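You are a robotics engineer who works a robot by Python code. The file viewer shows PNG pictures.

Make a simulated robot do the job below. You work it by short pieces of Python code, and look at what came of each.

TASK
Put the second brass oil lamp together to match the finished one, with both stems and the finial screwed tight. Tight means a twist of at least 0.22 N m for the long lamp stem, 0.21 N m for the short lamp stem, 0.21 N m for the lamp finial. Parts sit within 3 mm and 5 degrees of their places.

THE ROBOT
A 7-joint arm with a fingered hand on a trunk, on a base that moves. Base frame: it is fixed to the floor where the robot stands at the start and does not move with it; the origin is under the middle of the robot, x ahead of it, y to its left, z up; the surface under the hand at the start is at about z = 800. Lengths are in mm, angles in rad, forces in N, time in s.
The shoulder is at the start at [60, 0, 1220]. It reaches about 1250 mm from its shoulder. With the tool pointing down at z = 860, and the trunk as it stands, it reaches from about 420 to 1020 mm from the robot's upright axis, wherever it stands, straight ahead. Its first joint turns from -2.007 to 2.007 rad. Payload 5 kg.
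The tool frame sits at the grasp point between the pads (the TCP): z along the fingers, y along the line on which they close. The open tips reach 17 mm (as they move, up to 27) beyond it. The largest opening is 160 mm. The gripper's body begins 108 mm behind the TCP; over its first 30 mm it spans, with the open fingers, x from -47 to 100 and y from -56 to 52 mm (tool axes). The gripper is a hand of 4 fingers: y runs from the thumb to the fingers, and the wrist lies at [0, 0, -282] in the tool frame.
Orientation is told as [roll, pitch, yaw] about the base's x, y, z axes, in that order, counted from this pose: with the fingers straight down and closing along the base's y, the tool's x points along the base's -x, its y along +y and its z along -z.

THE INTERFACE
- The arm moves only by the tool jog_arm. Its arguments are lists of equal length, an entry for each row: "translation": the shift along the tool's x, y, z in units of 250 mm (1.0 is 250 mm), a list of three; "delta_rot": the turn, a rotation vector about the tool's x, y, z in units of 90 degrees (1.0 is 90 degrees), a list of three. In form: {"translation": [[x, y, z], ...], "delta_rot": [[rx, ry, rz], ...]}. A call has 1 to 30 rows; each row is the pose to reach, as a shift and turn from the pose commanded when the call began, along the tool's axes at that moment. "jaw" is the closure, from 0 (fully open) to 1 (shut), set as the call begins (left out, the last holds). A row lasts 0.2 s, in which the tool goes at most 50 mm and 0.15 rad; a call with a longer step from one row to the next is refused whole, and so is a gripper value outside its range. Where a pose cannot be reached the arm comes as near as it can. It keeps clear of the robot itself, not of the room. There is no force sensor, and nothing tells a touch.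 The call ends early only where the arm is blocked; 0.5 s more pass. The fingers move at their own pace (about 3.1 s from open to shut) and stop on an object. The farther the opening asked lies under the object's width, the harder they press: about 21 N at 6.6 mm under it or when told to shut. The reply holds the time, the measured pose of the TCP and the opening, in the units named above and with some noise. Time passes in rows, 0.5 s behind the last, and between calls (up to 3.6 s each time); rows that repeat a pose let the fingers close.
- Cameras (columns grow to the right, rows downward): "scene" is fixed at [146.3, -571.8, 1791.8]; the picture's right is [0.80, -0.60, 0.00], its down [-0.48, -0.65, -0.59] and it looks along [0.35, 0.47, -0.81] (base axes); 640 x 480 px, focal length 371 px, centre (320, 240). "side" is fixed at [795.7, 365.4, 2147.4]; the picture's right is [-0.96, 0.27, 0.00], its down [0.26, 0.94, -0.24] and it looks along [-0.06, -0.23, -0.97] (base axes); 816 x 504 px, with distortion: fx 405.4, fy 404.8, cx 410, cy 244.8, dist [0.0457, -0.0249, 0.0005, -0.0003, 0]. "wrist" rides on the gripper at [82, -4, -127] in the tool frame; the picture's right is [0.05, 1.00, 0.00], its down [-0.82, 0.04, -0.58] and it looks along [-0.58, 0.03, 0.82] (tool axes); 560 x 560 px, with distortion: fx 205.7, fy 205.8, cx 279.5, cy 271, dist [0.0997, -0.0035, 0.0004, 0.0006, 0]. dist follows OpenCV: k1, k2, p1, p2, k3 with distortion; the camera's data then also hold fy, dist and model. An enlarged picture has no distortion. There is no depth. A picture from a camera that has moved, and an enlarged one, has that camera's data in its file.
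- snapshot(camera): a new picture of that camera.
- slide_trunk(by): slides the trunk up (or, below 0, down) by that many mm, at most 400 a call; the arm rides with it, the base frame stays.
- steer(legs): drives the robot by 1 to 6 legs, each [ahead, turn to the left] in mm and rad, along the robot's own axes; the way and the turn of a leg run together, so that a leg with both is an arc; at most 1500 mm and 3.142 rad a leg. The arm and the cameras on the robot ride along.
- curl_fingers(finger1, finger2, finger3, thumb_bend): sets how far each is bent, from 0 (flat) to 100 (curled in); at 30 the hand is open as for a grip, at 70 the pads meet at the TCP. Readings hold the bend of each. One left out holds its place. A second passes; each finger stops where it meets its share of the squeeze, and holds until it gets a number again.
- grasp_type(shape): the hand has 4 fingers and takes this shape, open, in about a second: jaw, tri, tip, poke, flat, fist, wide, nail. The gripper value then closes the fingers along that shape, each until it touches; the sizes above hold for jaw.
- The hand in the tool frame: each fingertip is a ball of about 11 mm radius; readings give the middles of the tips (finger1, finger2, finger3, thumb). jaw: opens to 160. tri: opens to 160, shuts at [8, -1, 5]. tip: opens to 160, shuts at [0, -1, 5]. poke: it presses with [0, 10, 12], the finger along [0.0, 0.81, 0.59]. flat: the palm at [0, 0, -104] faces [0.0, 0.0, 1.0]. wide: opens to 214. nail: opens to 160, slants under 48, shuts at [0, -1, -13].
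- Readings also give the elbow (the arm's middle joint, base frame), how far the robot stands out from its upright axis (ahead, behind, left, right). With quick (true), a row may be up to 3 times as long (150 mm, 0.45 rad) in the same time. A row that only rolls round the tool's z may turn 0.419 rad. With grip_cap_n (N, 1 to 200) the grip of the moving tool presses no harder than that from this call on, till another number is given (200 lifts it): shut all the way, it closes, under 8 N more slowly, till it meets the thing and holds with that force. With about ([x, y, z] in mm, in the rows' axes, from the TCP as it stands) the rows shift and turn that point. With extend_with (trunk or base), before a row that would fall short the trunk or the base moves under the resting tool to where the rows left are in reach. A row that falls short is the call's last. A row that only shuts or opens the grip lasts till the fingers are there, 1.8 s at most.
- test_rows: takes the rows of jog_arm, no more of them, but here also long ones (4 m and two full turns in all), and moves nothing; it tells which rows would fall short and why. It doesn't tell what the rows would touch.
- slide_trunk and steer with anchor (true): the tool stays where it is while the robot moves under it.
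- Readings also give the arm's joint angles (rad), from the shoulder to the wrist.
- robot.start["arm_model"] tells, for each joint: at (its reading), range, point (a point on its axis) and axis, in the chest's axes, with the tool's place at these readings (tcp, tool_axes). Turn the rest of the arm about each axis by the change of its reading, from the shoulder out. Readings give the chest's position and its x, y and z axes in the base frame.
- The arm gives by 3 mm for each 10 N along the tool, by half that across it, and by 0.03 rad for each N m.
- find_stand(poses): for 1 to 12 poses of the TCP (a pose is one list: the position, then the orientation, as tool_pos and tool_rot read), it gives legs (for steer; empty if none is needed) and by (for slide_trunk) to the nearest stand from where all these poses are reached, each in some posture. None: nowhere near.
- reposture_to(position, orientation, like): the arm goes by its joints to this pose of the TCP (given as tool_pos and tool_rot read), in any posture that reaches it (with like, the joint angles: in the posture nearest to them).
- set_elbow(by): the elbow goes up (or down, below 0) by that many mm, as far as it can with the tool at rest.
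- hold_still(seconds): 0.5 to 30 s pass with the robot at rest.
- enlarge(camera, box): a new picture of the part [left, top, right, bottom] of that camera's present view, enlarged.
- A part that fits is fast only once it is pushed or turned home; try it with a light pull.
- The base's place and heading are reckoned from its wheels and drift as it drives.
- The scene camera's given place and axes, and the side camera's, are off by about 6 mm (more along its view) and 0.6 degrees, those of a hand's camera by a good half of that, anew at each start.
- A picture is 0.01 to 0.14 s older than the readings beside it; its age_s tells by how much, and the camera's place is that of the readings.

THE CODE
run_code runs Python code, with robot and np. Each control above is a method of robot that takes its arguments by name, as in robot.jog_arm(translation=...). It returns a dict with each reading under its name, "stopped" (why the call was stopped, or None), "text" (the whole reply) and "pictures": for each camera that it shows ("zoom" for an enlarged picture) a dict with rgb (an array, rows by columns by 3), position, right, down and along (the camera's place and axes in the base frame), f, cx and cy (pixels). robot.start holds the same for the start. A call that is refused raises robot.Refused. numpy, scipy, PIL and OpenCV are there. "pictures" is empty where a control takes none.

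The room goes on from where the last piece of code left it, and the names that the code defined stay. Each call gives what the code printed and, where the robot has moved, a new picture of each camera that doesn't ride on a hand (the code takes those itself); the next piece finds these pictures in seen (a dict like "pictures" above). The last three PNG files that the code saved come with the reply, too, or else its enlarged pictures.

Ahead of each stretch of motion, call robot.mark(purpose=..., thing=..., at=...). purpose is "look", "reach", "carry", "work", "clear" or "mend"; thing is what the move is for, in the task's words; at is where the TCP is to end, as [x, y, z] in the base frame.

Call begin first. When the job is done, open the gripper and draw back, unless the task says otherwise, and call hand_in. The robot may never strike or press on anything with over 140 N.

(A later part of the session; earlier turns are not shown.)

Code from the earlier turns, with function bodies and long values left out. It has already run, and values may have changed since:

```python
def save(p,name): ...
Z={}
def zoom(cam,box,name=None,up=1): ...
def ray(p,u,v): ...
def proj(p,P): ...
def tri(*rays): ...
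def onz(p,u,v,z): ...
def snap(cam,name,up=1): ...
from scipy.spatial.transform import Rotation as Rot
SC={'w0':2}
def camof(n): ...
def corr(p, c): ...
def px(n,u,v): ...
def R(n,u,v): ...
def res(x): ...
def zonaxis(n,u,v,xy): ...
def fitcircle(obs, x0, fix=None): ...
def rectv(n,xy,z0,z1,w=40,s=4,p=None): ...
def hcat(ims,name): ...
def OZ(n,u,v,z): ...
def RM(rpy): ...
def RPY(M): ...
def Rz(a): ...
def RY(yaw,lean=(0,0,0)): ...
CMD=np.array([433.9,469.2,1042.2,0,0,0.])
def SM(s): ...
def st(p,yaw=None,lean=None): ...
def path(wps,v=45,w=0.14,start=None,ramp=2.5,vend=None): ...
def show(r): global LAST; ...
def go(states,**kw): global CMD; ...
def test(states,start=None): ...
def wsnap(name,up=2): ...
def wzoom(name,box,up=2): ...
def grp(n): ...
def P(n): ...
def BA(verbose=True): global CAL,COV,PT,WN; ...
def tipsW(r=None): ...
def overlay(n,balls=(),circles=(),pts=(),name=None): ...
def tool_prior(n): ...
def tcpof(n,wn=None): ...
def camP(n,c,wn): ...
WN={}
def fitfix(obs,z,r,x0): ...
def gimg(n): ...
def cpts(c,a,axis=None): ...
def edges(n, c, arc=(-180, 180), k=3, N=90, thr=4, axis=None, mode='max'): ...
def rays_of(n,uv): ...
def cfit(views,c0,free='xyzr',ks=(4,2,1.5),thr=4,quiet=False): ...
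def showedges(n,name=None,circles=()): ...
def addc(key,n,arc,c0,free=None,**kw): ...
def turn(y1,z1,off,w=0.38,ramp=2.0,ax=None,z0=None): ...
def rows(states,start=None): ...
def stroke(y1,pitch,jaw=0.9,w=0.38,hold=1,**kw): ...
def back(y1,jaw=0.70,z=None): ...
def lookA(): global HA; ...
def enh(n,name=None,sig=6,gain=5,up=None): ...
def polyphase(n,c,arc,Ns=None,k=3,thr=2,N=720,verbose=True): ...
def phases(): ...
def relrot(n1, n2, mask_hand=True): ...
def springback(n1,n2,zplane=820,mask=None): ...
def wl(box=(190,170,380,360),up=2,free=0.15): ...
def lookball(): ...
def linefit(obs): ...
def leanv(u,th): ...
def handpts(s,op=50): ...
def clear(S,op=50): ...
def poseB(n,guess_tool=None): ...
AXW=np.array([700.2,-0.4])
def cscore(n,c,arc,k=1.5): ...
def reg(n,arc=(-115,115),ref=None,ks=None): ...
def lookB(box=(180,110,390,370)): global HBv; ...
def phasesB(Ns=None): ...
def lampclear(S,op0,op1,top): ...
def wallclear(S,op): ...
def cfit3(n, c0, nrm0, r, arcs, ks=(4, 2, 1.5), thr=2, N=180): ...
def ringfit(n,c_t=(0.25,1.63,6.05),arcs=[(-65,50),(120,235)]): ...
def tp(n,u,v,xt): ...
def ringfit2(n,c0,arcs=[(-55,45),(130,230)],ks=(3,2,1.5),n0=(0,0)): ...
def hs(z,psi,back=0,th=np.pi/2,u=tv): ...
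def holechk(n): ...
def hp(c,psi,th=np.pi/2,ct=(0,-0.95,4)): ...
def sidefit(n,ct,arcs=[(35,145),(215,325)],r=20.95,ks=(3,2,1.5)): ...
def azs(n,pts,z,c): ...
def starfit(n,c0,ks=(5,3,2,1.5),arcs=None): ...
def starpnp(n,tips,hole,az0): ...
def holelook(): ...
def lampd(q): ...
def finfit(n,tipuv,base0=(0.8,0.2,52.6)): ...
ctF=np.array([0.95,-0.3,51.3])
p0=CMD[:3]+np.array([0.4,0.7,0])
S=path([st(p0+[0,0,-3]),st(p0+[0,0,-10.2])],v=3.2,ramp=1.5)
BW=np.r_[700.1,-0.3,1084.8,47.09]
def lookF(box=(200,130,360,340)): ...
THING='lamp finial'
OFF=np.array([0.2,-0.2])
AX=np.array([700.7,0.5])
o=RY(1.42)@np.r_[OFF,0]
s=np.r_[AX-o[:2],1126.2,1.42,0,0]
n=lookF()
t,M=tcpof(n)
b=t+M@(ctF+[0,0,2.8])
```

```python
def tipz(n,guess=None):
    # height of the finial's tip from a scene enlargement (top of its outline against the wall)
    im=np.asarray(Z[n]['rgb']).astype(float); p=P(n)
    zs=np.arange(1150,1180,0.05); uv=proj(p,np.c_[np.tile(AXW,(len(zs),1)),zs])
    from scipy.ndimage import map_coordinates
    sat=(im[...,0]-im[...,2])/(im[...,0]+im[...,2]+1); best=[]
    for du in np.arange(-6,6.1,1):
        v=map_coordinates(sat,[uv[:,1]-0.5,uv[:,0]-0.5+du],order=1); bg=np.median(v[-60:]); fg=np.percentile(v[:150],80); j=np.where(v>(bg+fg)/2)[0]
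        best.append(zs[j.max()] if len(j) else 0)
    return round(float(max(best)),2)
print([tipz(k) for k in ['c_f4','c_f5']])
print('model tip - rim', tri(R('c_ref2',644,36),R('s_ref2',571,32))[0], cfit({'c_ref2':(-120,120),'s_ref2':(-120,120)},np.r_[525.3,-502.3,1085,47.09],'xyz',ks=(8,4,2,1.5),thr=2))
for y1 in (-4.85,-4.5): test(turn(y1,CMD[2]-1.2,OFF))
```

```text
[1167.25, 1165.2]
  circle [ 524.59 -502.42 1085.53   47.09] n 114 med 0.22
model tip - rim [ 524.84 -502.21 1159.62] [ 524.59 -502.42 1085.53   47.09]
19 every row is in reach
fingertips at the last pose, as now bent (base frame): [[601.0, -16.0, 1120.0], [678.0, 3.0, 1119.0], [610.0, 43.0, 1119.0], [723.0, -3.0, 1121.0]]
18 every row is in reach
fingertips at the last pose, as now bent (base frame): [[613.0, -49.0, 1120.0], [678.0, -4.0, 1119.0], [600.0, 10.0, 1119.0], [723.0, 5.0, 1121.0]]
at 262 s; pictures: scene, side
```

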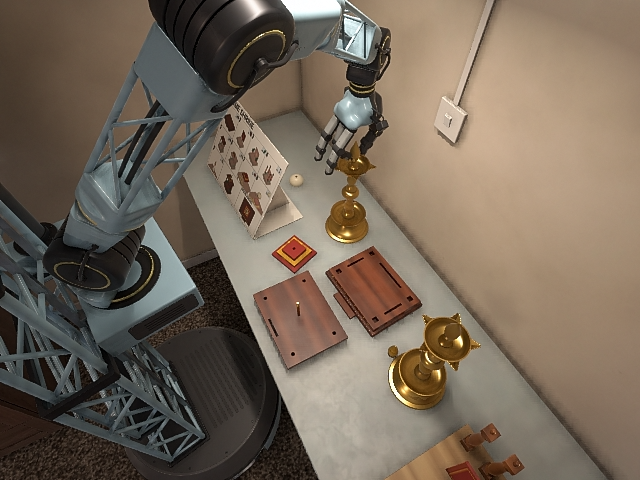

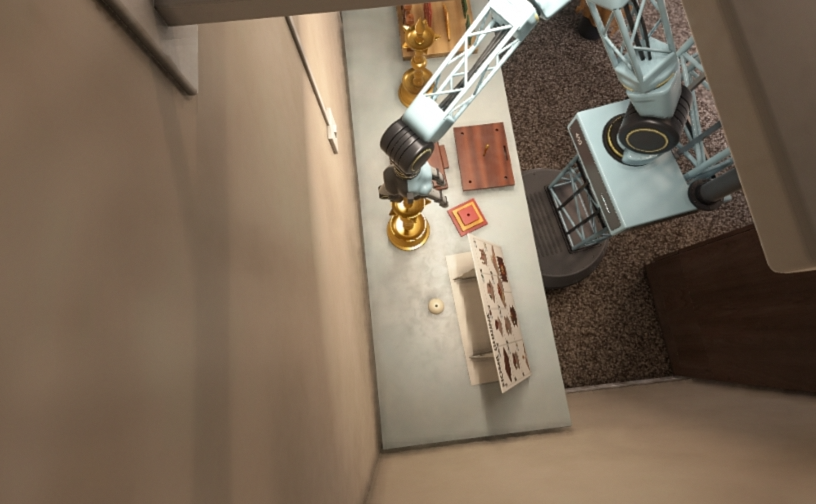

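```python
r=stroke(-4.85,1.2,jaw=0.92,hold=0)
n=lookF()
zoom('scene',[328,135,388,180],'c_f6',1.5); print('tip',tipz('c_f6'))
```

```text
t 266.8 pos [699.6, 0.8, 1126.4] rot [0.002, 0.0, 1.434] err [-0.93  0.07  1.4 ] [0.3 2.  0.8] w 25.7 stop None
  tips [[30.0, 94.8, 3.9], [-0.2, 22.2, 6.3], [-29.6, 94.8, 5.3], [-0.5, -24.9, 2.9]] bend [27.0, 65.0, 27.0, 63.0]
  q [-0.424, 0.489, -0.552, 1.794, 0.307, 0.948, 3.021] elbow [313.1, 90.1, 1643.5] chest [-1.4, -0.4, 1220.5]
w94a 2.75 times; it has an f, cx and cy of its own (560, 560, 3) 566.0 278.7 372.2
w94a reg [ 0.33 -0.86  0.38] tcp [ 700.03   -0.85 1126.58] [-0.5  -1.57  1.58]
c_f6 10.67 times; it has an f, cx and cy of its own (480, 640, 3) 3957.5 -85.3 1120.0
tip 1164.15
at 267 s; pictures: scene, side, w94a.png, c_f6.png
```

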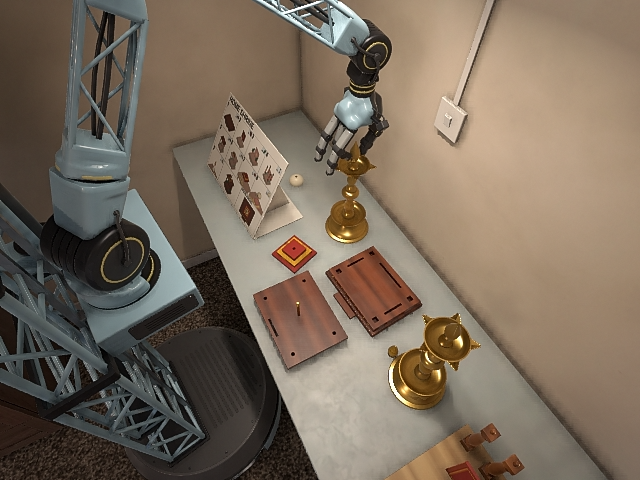

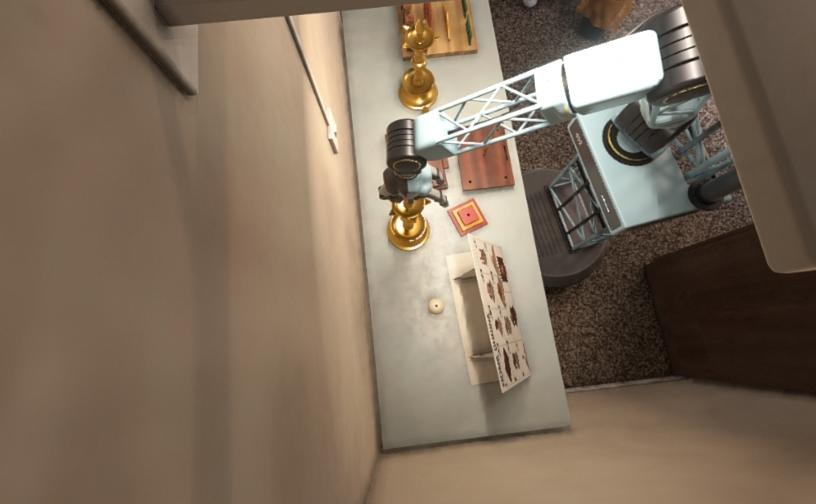

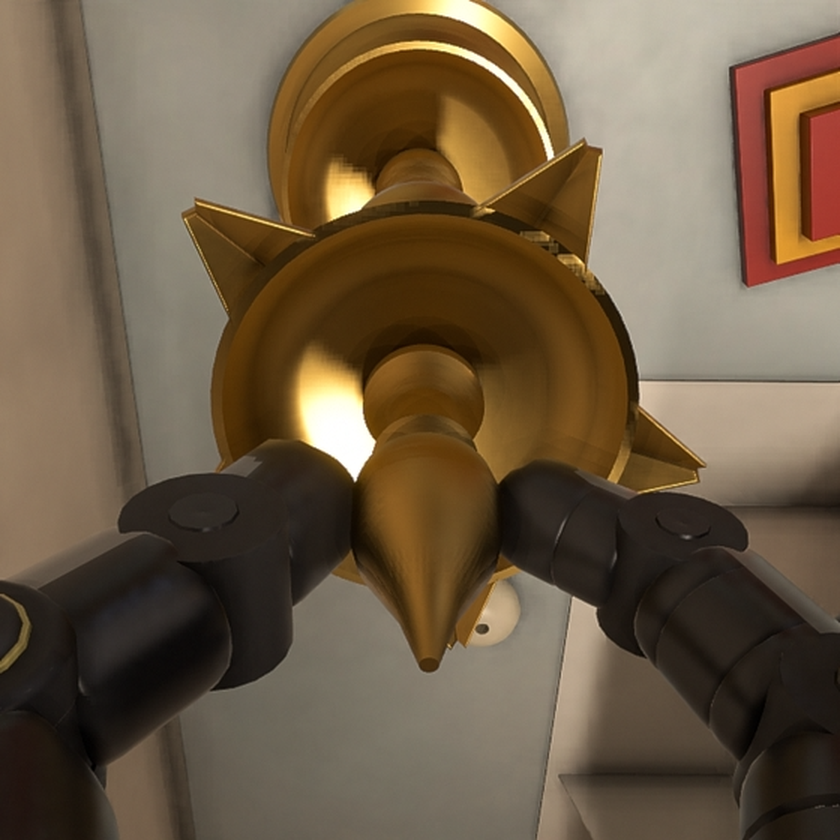

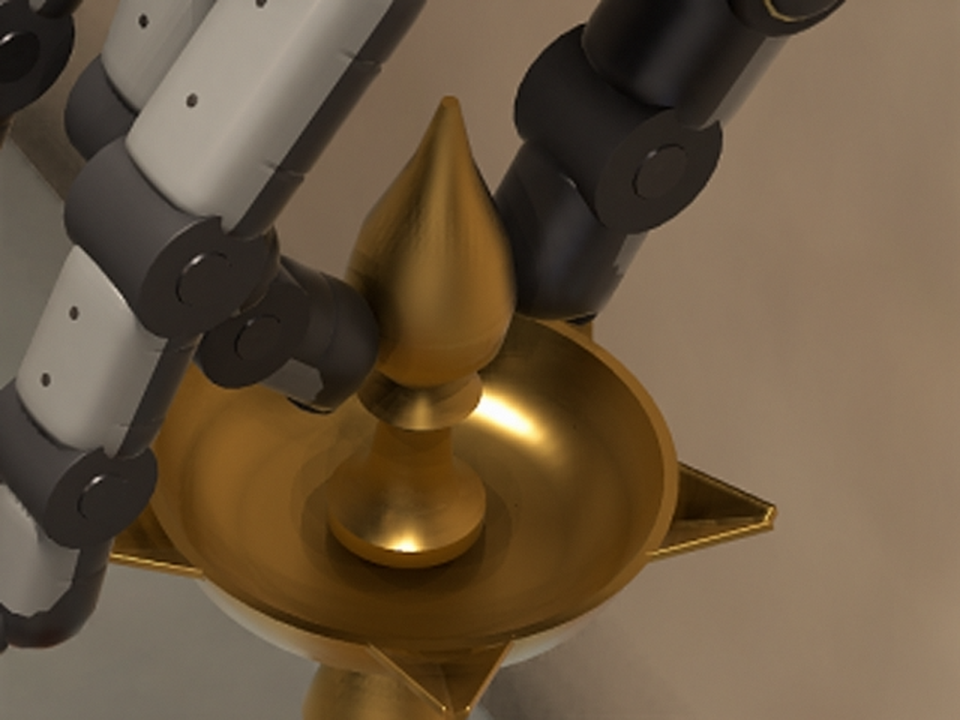

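```python
r=back(1.45,jaw=0.70,z=1125.8)
zoom('scene',[328,135,388,180],'c_f7',1.5); print('tip',tipz('c_f7'))
r=stroke(-4.83,1.0,jaw=0.92,hold=2)
zoom('scene',[328,135,388,180],'c_f8',1.5); print('tip',tipz('c_f8'))
```

```text
t 272.3 pos [699.2, 0.4, 1126.0] rot [-0.003, 0.004, 1.457] err [-1.33 -0.32  0.2 ] [-4.3 -2.5  7. ] w 48.3 stop None
  tips [[30.0, 125.5, -15.2], [-0.2, 35.0, 6.5], [-29.8, 124.0, -13.6], [0.2, -35.9, 3.9]] bend [1.0, 58.0, 2.0, 58.0]
  q [0.578, 0.545, 0.773, 1.801, -0.456, 0.981, -2.644] elbow [315.7, -131.9, 1630.0] chest [0.7, 0.4, 1220.7]
c_f7 10.67 times; it has an f, cx and cy of its own (480, 640, 3) 3957.5 -85.3 1120.0
tip 1164.2
t 278.0 pos [699.8, 0.4, 1123.8] rot [-0.001, -0.001, 1.453] err [-0.72 -0.32 -1.  ] [ 0.9 -1.1 -0.2] w 25.8 stop None
  tips [[29.8, 96.1, 3.2], [-0.1, 21.1, 5.0], [-30.2, 97.7, 3.9], [-0.6, -23.9, 4.2]] bend [26.0, 65.0, 24.0, 64.0]
  q [-0.471, 0.503, -0.618, 1.799, 0.354, 0.949, 2.962] elbow [316.0, 100.2, 1640.1] chest [1.2, 0.4, 1220.3]
c_f8 10.67 times; it has an f, cx and cy of its own (480, 640, 3) 3957.5 -85.3 1120.0
tip 1163.15
at 278 s; pictures: scene, side, c_f7.png, c_f8.png
```

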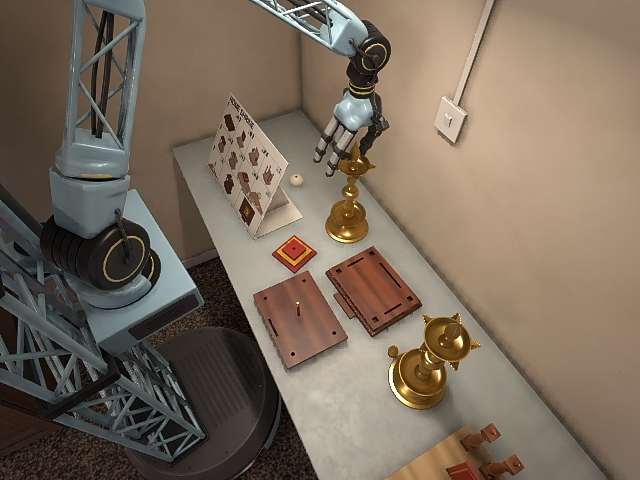

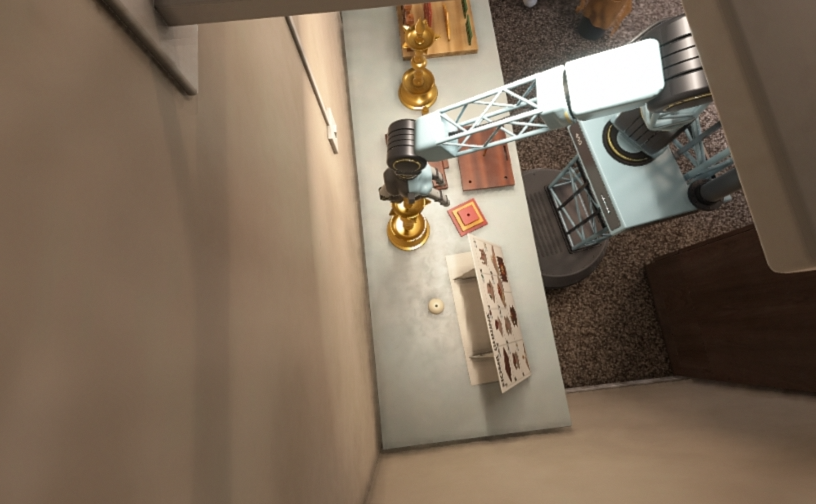

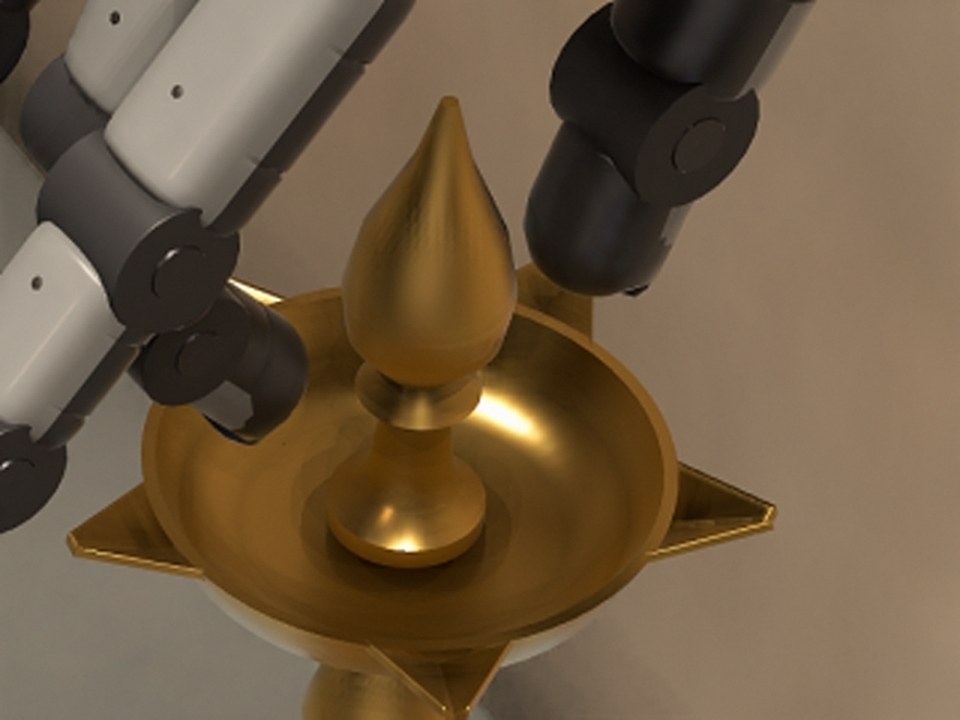

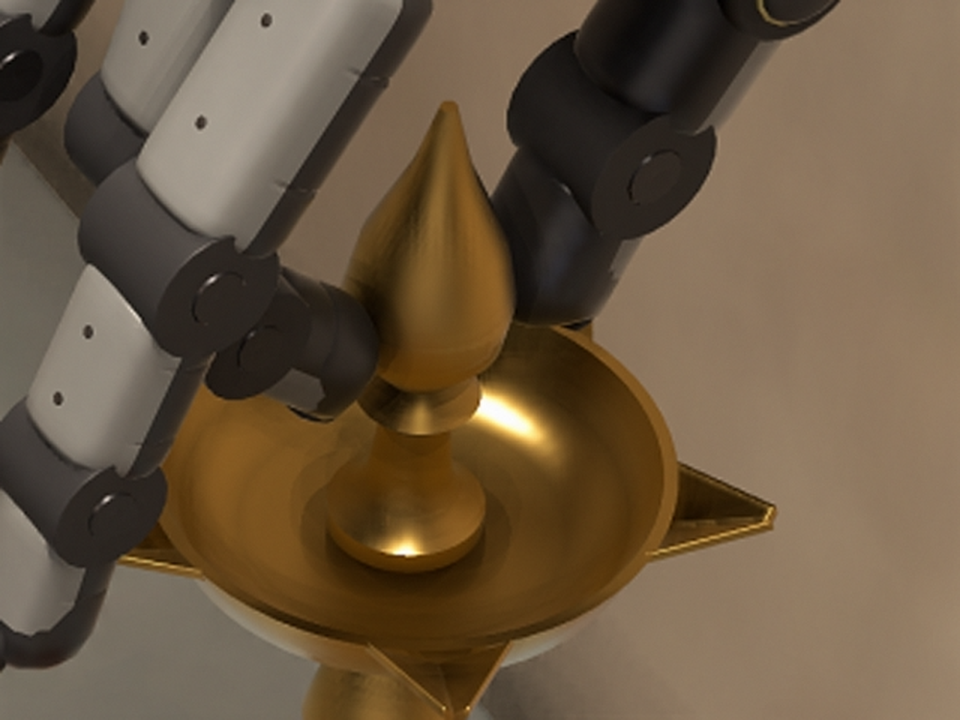

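```python
r=back(1.45,jaw=0.70,z=1124.8)
r=stroke(-4.83,1.0,jaw=0.92,hold=2)
zoom('scene',[328,135,388,180],'c_f9',1.5); print('tip',tipz('c_f9'))
zoom('scene',[343,160,365,176],'c_f9b',1.5)
```

```text
t 283.5 pos [699.3, 0.1, 1125.0] rot [0.001, 0.005, 1.452] err [-1.23 -0.62  0.2 ] [-4.8  1.6  2. ] w 48.1 stop None
  tips [[30.2, 124.6, -14.7], [0.3, 34.3, 6.8], [-30.1, 126.1, -15.3], [0.1, -36.7, 4.4]] bend [1.0, 58.0, 1.0, 58.0]
  q [0.559, 0.539, 0.745, 1.796, -0.436, 0.979, -2.656] elbow [315.9, -123.0, 1634.3] chest [0.7, 0.3, 1220.3]
t 289.1 pos [699.0, 0.3, 1122.0] rot [0.005, -0.002, 1.456] err [-1.52 -0.42 -1.8 ] [2.6 4.7 2.8] w 26.1 stop None
  tips [[29.9, 94.9, 4.7], [-0.3, 21.0, 5.8], [-30.0, 94.8, 4.5], [0.1, -25.9, 2.4]] bend [27.0, 65.0, 27.0, 63.0]
  q [-0.497, 0.517, -0.656, 1.796, 0.377, 0.962, 2.941] elbow [318.1, 107.6, 1638.0] chest [1.1, 0.6, 1220.6]
c_f9 10.67 times; it has an f, cx and cy of its own (480, 640, 3) 3957.5 -85.3 1120.0
tip 1162.25
c_f9b 16.00 times; it has an f, cx and cy of its own (480, 640, 3) 5936.2 -224.0 1392.0
at 289 s; pictures: scene, side, c_f9.png, c_f9b.png
```

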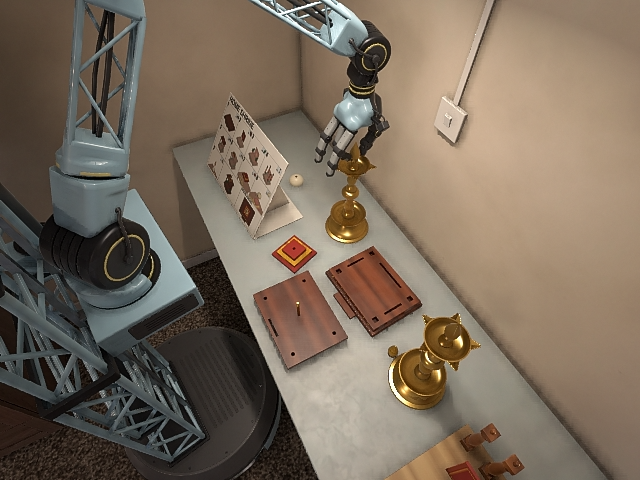

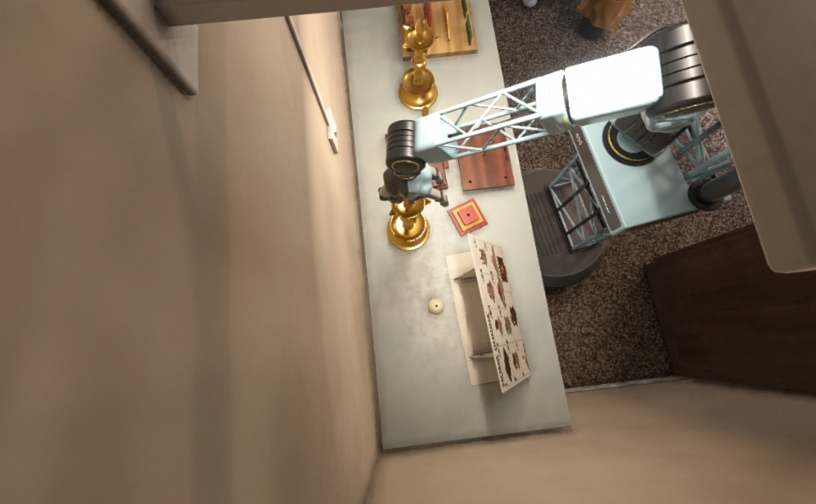

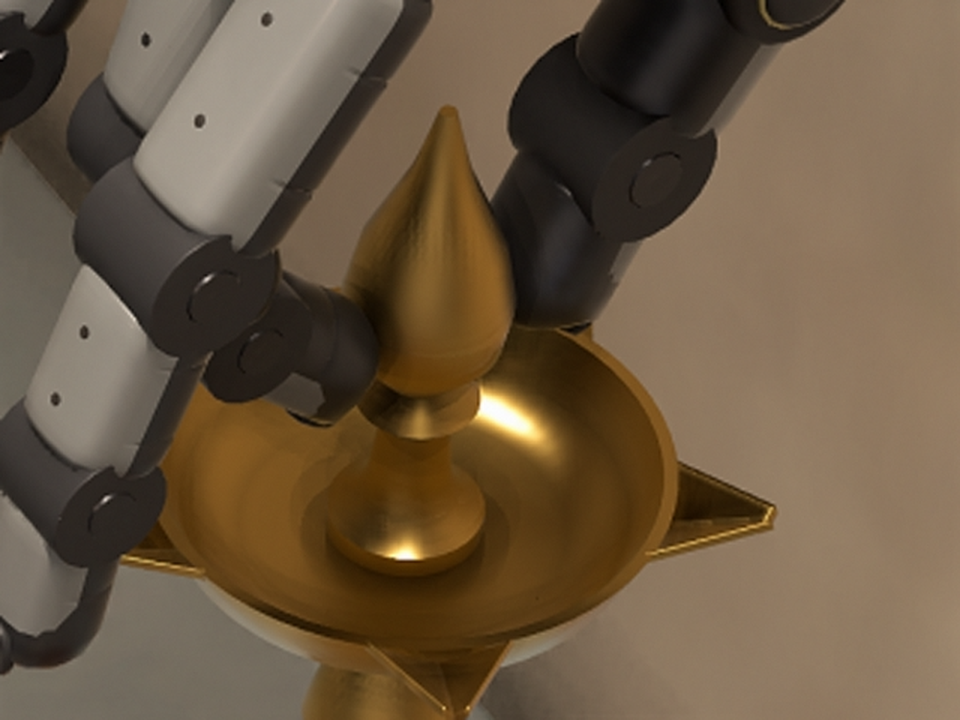

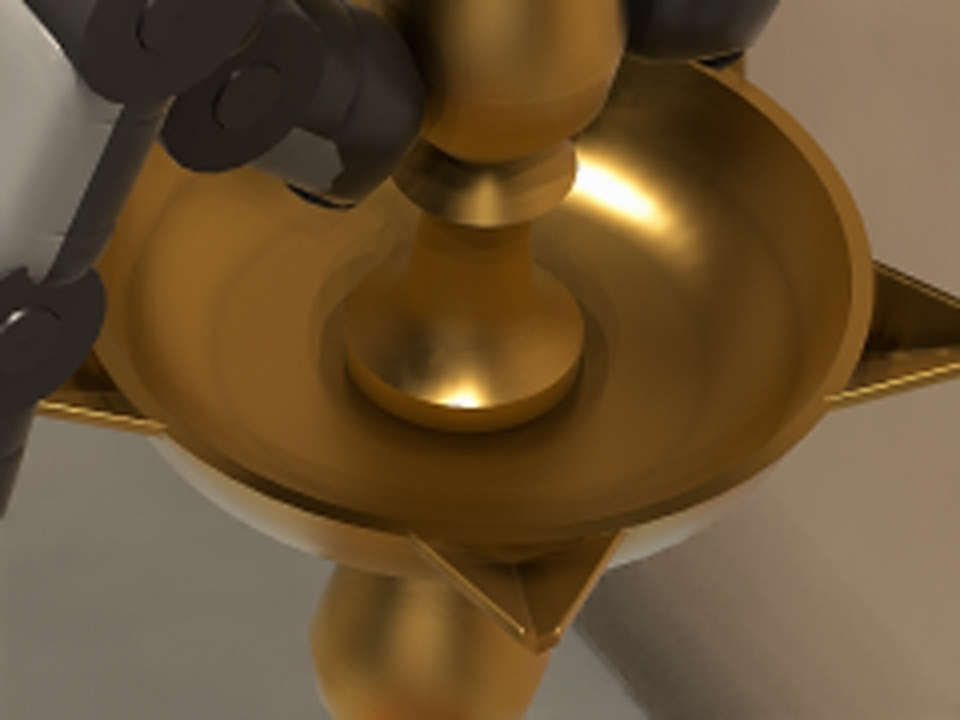

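```python
rim=cfit({'c_f7':(-70,170)},np.r_[700.1,-0.4,1085.5,47.09],'xy',ks=(2,1.5,1),thr=2)
for k in ['c_f7','c_f9','c_f9b']:
    f=cfit({k:(-60,60)},np.r_[700.0,-0.5,1073.0 if k=='c_f7' else 1071.0,13.95],'z',ks=(1.5,1,0.8),thr=1.5)
showedges('c_f9b')
rr=cfit({'c_ref2':(-120,120)},np.r_[524.6,-502.4,1085.5,47.09],'xy',ks=(2,1.5,1),thr=2)
f=cfit({'c_ref2':(-60,60)},np.r_[rr[:2],1070.4,13.95],'z',ks=(2,1,0.8),thr=1.5); showedges('c_ref2')
rs=cfit({'s_ref2':(-120,120)},np.r_[524.6,-502.4,1085.5,47.09],'xy',ks=(2,1.5,1),thr=2)
f=cfit({'s_ref2':(-60,60)},np.r_[rs[:2],1070.4,13.95],'z',ks=(2,1,0.8),thr=1.5)
```

```text
circle [ 699.68   -0.65 1085.5    47.09] n 53 med 0.39
  circle [ 700.     -0.5  1073.11   13.95] n 30 med 0.27
  circle [ 700.     -0.5  1071.25   13.95] n 30 med 0.29
  circle [ 700.     -0.5  1071.22   13.95] n 30 med 0.27
  circle [ 524.59 -502.37 1085.5    47.09] n 53 med 0.18
  circle [ 524.59 -502.37 1070.09   13.95] n 30 med 0.15
  circle [ 524.61 -502.47 1085.5    47.09] n 58 med 0.25
  circle [ 524.61 -502.47 1070.26   13.95] n 30 med 0.14
at 289 s; pictures: c_f9b.png, c_ref2.png
```

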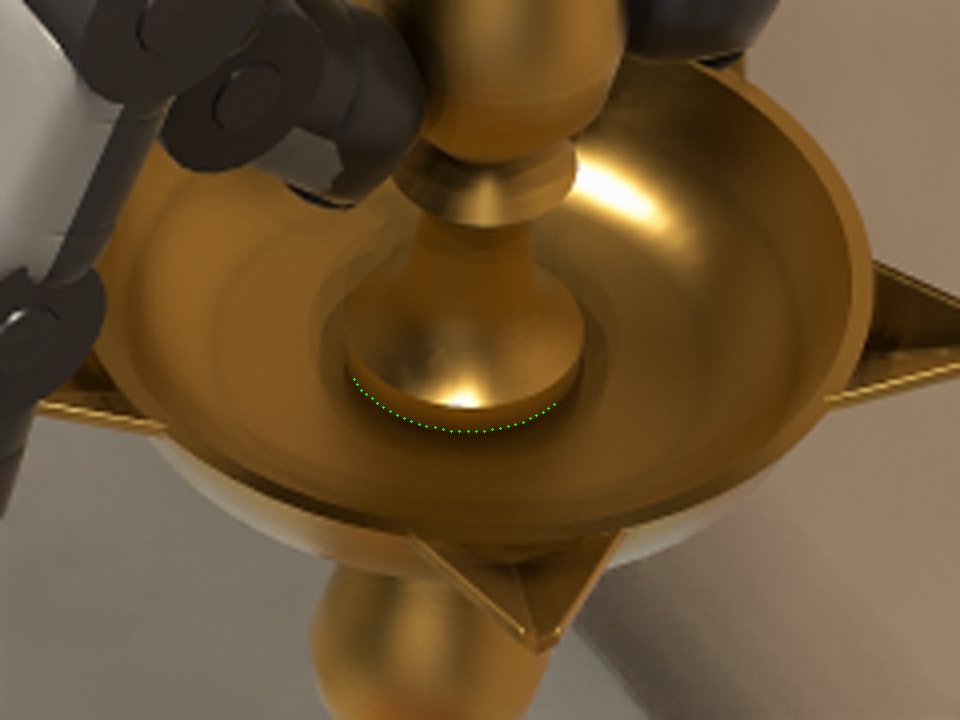

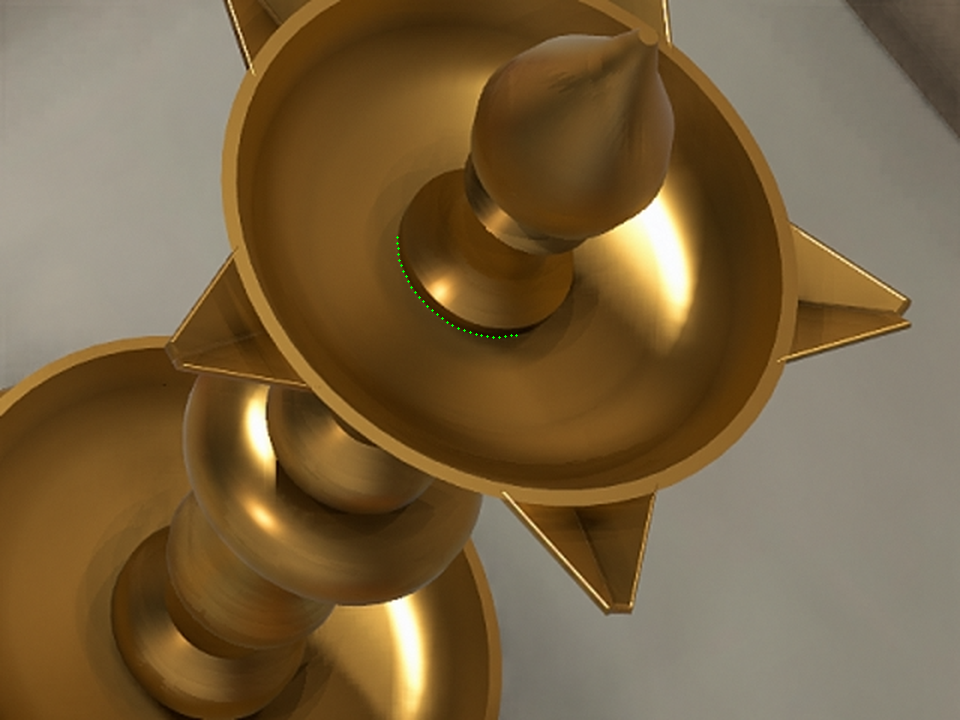

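```python
def yawerr(r): return Rot.from_matrix(RM(r['tool_rot'])@SM(CMD).T).as_rotvec()[2]*1000
r=back(1.45,jaw=0.70,z=1123.8)
r=stroke(-3.0,1.0,jaw=0.92,hold=2); e=yawerr(r)
if e<7: r=stroke(-4.83,1.0,jaw=0.92,hold=0,w=0.3)
zoom('scene',[328,135,388,180],'c_f10',1.5); print('tip',tipz('c_f10'))
```

```text
t 294.6 pos [699.9, 0.7, 1124.9] rot [0.0, -0.002, 1.458] err [-0.63 -0.02  1.1 ] [ 2.  -0.2  8. ] w 45.9 stop None
  tips [[30.3, 122.8, -13.3], [0.7, 33.8, 6.6], [-30.3, 124.8, -15.2], [0.0, -36.7, 3.9]] bend [2.0, 58.0, 1.0, 59.0]
  q [0.545, 0.532, 0.723, 1.799, -0.417, 0.967, -2.679] elbow [315.0, -121.0, 1634.9] chest [0.9, 0.3, 1220.6]
t 298.9 pos [700.6, -0.0, 1121.5] rot [0.0, 0.001, -3.003] err [ 0.07 -0.27 -1.59] [ 0.1 -1.  -3. ] w 23.7 stop None
  tips [[30.1, 94.9, 5.4], [-0.1, 21.2, 5.9], [-29.9, 95.2, 5.6], [-0.3, -23.8, 4.3]] bend [27.0, 65.0, 27.0, 64.0]
  q [-0.213, 0.447, -0.272, 1.803, 0.148, 0.908, 1.307] elbow [308.6, 42.4, 1654.8] chest [1.1, 0.4, 1220.5]
t 300.9 pos [699.3, 0.6, 1121.3] rot [0.001, 0.001, 1.455] err [-1.22 -0.12 -1.5 ] [-0.9  1.1  1.8] w 23.7 stop None
  tips [[30.1, 94.9, 5.4], [-0.1, 21.2, 5.9], [-29.9, 95.2, 5.6], [-0.3, -23.8, 4.3]] bend [27.0, 65.0, 27.0, 64.0]
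  q [-0.52, 0.527, -0.686, 1.798, 0.4, 0.962, 2.925] elbow [314.9, 114.3, 1636.2] chest [1.1, 0.3, 1220.6]
c_f10 10.67 times; it has an f, cx and cy of its own (480, 640, 3) 3957.5 -85.3 1120.0
tip 1161.2
at 301 s; pictures: scene, side, c_f10.png
```

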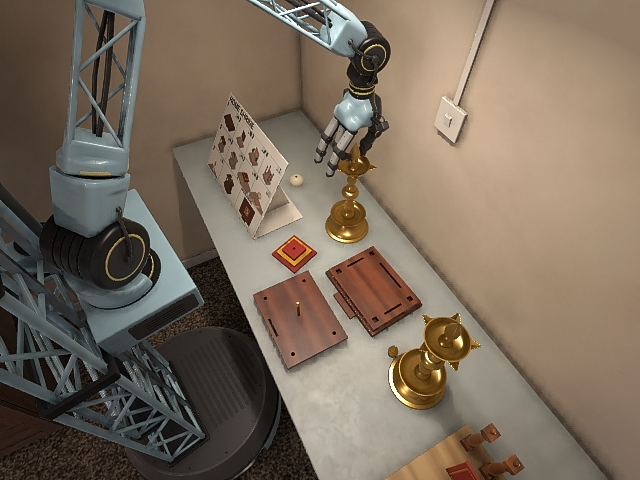

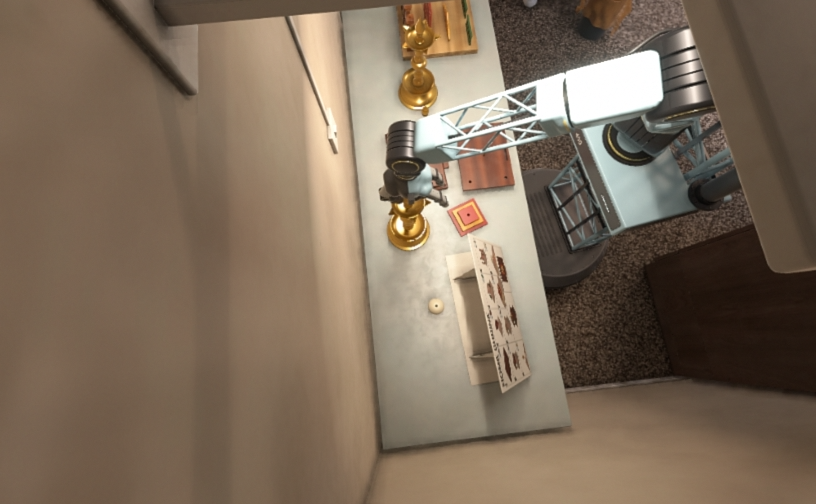

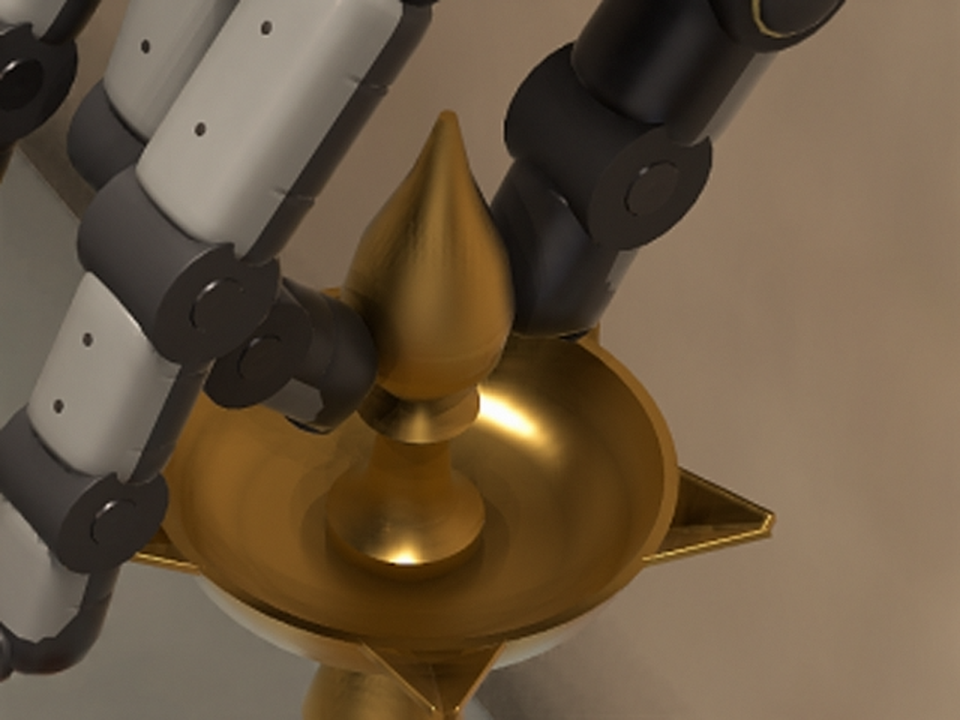

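```python
r=back(-1.7,jaw=0.72,z=1125.0)
def twist(dy,w=0.13,hold=0,jaw=0.92):
    S=[CMD.copy()]*hold+turn(CMD[3]-dy,CMD[2]-0.1,OFF,w=w,ramp=1.5)
    robot.mark(purpose='work',thing=THING,at=S[-1][:3].tolist()); r=go(S,jaw=jaw); print('yaw lag mrad',round(yawerr(r),1)); return r
zoom('side',[385,180,435,225],'s_f11',1.2); SC['s_f11']=1.2
r=twist(1.0,hold=4,jaw=0.95)
zoom('scene',[328,135,388,180],'c_f11',1.5)
n=wl((150,110,410,370),1.5,free=0.05)
```

```text
t 304.6 pos [699.7, 1.4, 1124.6] rot [0.0, -0.004, -1.699] err [-1.17  1.12 -0.4 ] [-4.   0.5  1. ] w 45.9 stop None
  tips [[30.5, 125.1, -14.8], [0.0, 33.0, 6.3], [-29.4, 124.9, -14.4], [0.2, -36.4, 3.9]] bend [1.0, 59.0, 1.0, 58.0]
  q [-0.002, 0.435, 0.0, 1.796, -0.005, 0.909, 0.134] elbow [310.5, -1.9, 1656.7] chest [1.1, 0.6, 1220.6]
s_f11 11.19 times; it has an f, cx and cy of its own (504, 816, 3) 4534.6 407.9 724.8
t 308.4 pos [700.7, -0.0, 1123.5] rot [-0.002, -0.002, -2.701] err [ 0.1  -0.23 -1.4 ] [ 1.   2.7 -1. ] w 24.0 stop None
  tips [[29.7, 99.7, 2.2], [0.7, 21.3, 5.7], [-29.9, 99.4, 2.8], [-0.3, -25.4, 3.3]] bend [22.0, 65.0, 23.0, 64.0]
  q [-0.168, 0.443, -0.215, 1.796, 0.117, 0.916, 1.031] elbow [311.1, 32.5, 1651.4] chest [1.1, 1.1, 1220.7]
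yaw lag mrad -1.0
c_f11 10.67 times; it has an f, cx and cy of its own (480, 640, 3) 3957.5 -85.3 1120.0
w95a 2.24 times; it has an f, cx and cy of its own (560, 560, 3) 460.2 279.2 342.6
at 308 s; pictures: scene, side, s_f11.png, c_f11.png, w95a.png
```

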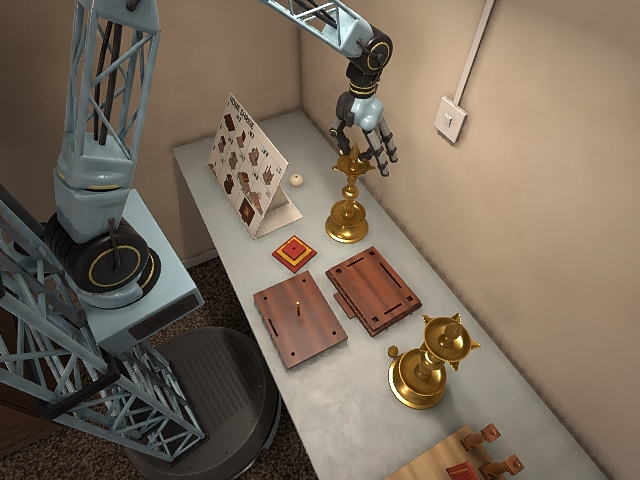

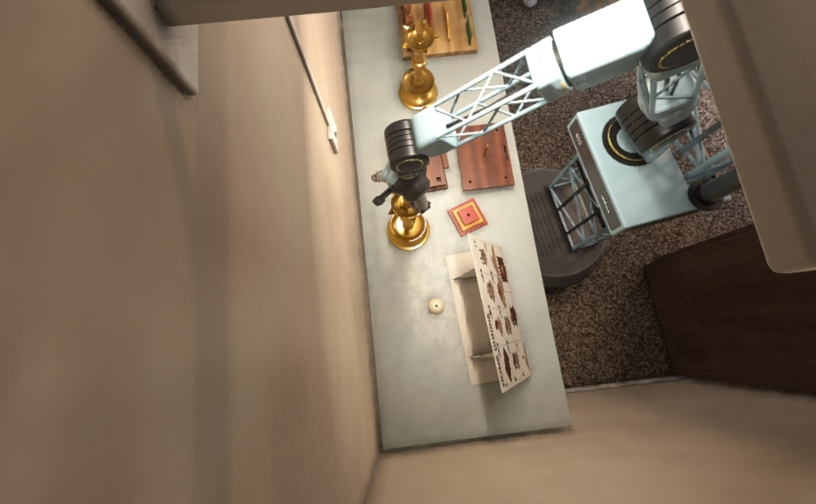

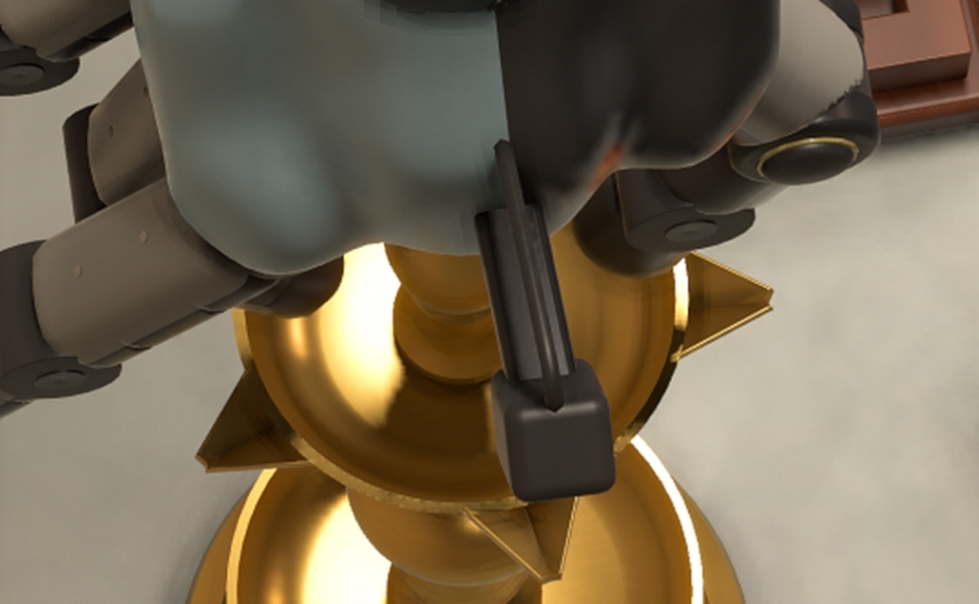

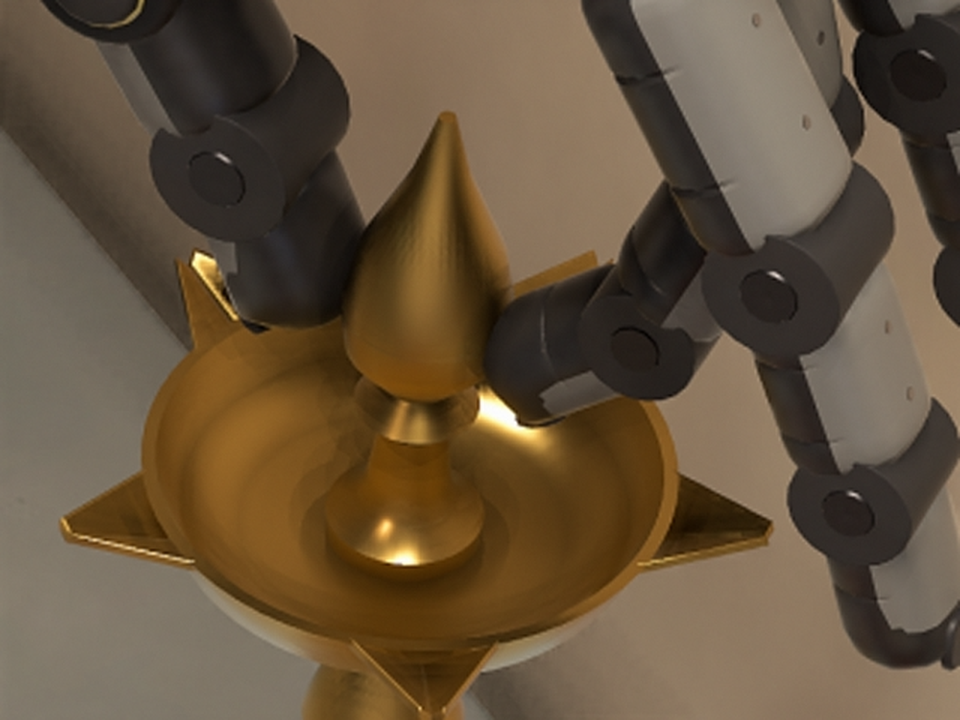

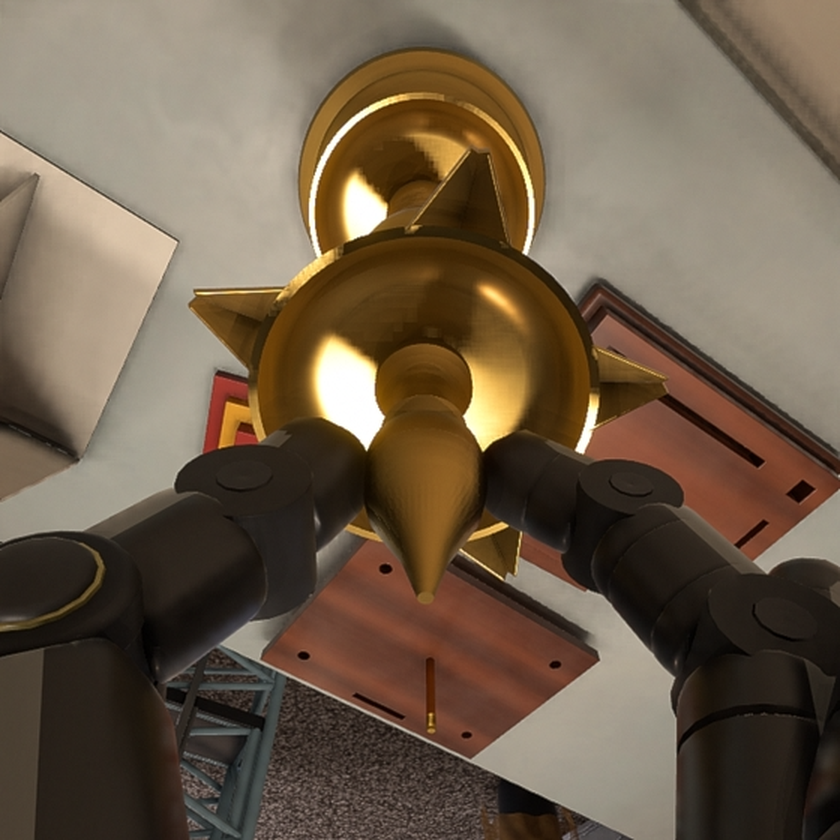

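```python
print('tip',tipz('c_f11'))
def spoutaz(n,uv): 
    X=OZ(n,*uv,1087.4); return round(float(np.degrees(np.arctan2(X[1]+0.5,X[0]-700.0))%72),1)
print([spoutaz(k,uv) for k,uv in [('c_f9',(772,516)),('c_f10',(772,523)),('c_f11',(770,532))]])
r=twist(0.8,jaw=0.95)
zoom('scene',[328,135,388,180],'c_f12',1.5); print('tip',tipz('c_f12'))
n=wl((150,110,410,370),1.5,free=0.05)
```

```text
tip 1161.1
[20.9, 19.3, 17.3]
t 310.4 pos [700.5, -0.0, 1123.4] rot [-0.002, -0.003, 2.791] err [ 0.06 -0.38 -1.4 ] [2.9 2.1 7.8] w 23.6 stop None
  tips [[29.7, 99.7, 2.2], [-0.1, 22.3, 6.8], [-29.9, 99.4, 2.8], [-0.3, -25.4, 3.3]] bend [22.0, 65.0, 23.0, 64.0]
  q [-0.302, 0.459, -0.389, 1.799, 0.215, 0.922, 1.744] elbow [310.5, 58.3, 1649.1] chest [1.0, 0.9, 1220.7]
yaw lag mrad 7.8
c_f12 10.67 times; it has an f, cx and cy of its own (480, 640, 3) 3957.5 -85.3 1120.0
tip 1179.95
w96a 2.24 times; it has an f, cx and cy of its own (560, 560, 3) 460.2 279.2 342.6
at 310 s; pictures: scene, side, c_f12.png, w96a.png
```

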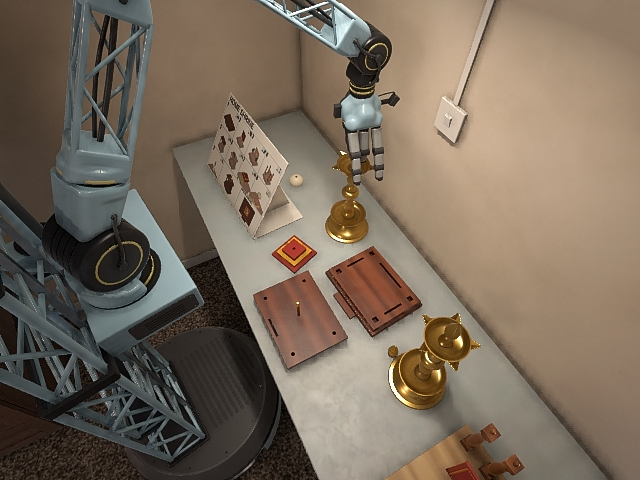

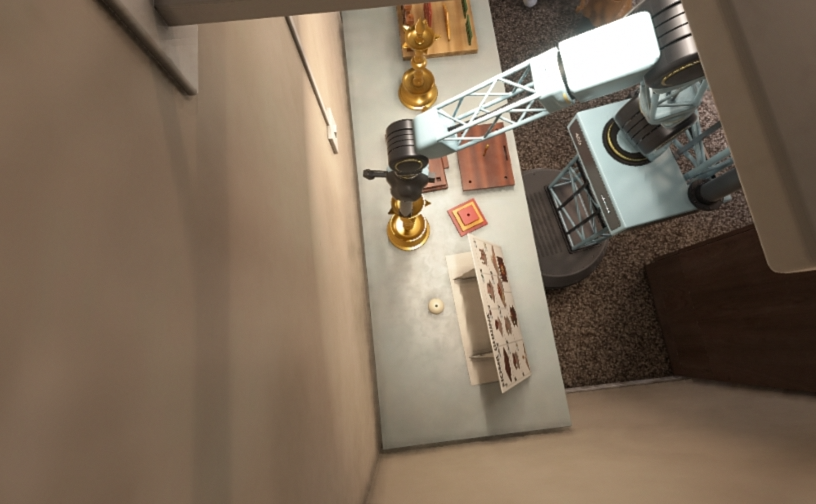

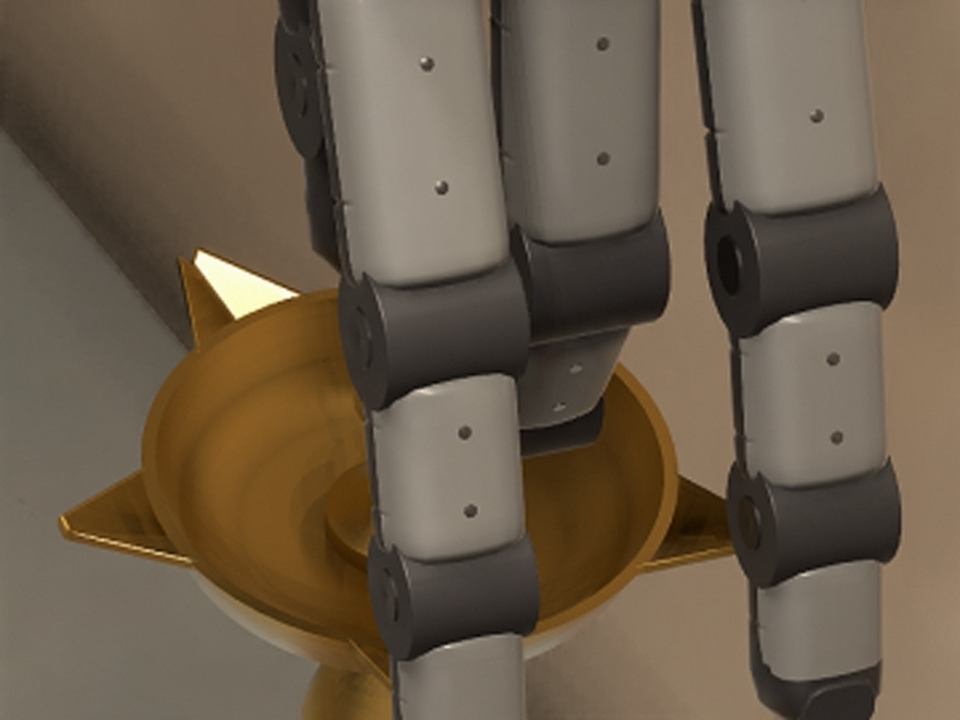

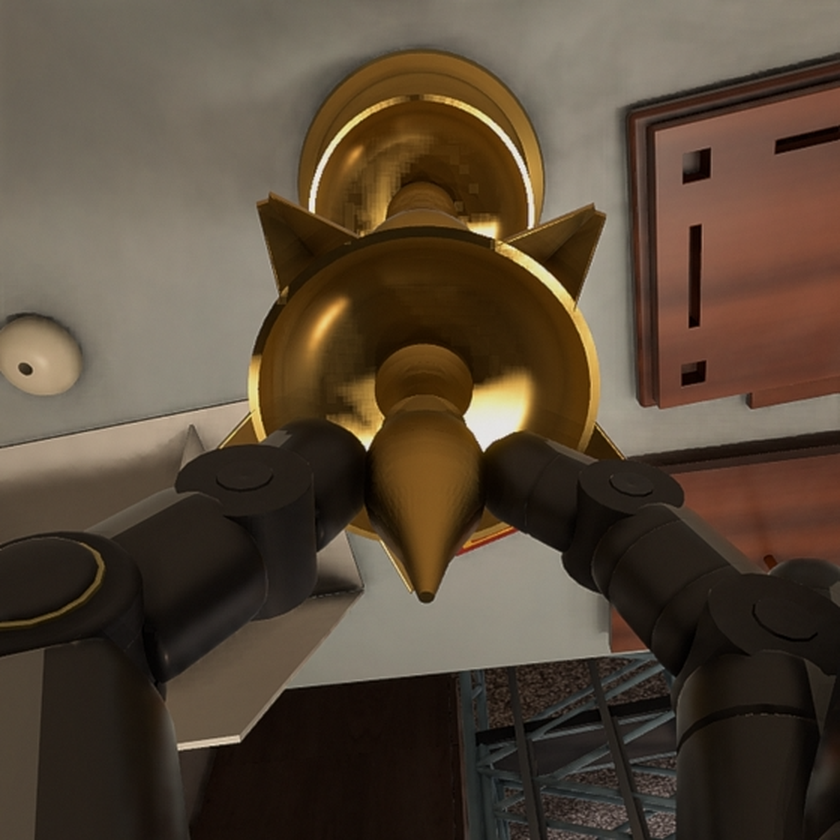

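```python
r=twist(0.5,w=0.1,jaw=1.0)
wsnap('w97f',1.5)
```

```text
t 312.0 pos [700.5, -0.0, 1123.4] rot [-0.003, 0.004, 2.298] err [ 0.08 -0.52 -1.3 ] [-1.  -4.9 14.8] w 23.6 stop None
  tips [[29.7, 99.7, 2.2], [-0.1, 22.3, 6.8], [-29.9, 99.4, 2.8], [-0.3, -25.4, 3.3]] bend [22.0, 65.0, 23.0, 64.0]
  q [-0.387, 0.478, -0.501, 1.801, 0.278, 0.93, 2.182] elbow [311.6, 78.1, 1647.1] chest [0.9, 1.0, 1220.7]
yaw lag mrad 14.8
at 312 s; pictures: scene, side, w97f.png
```

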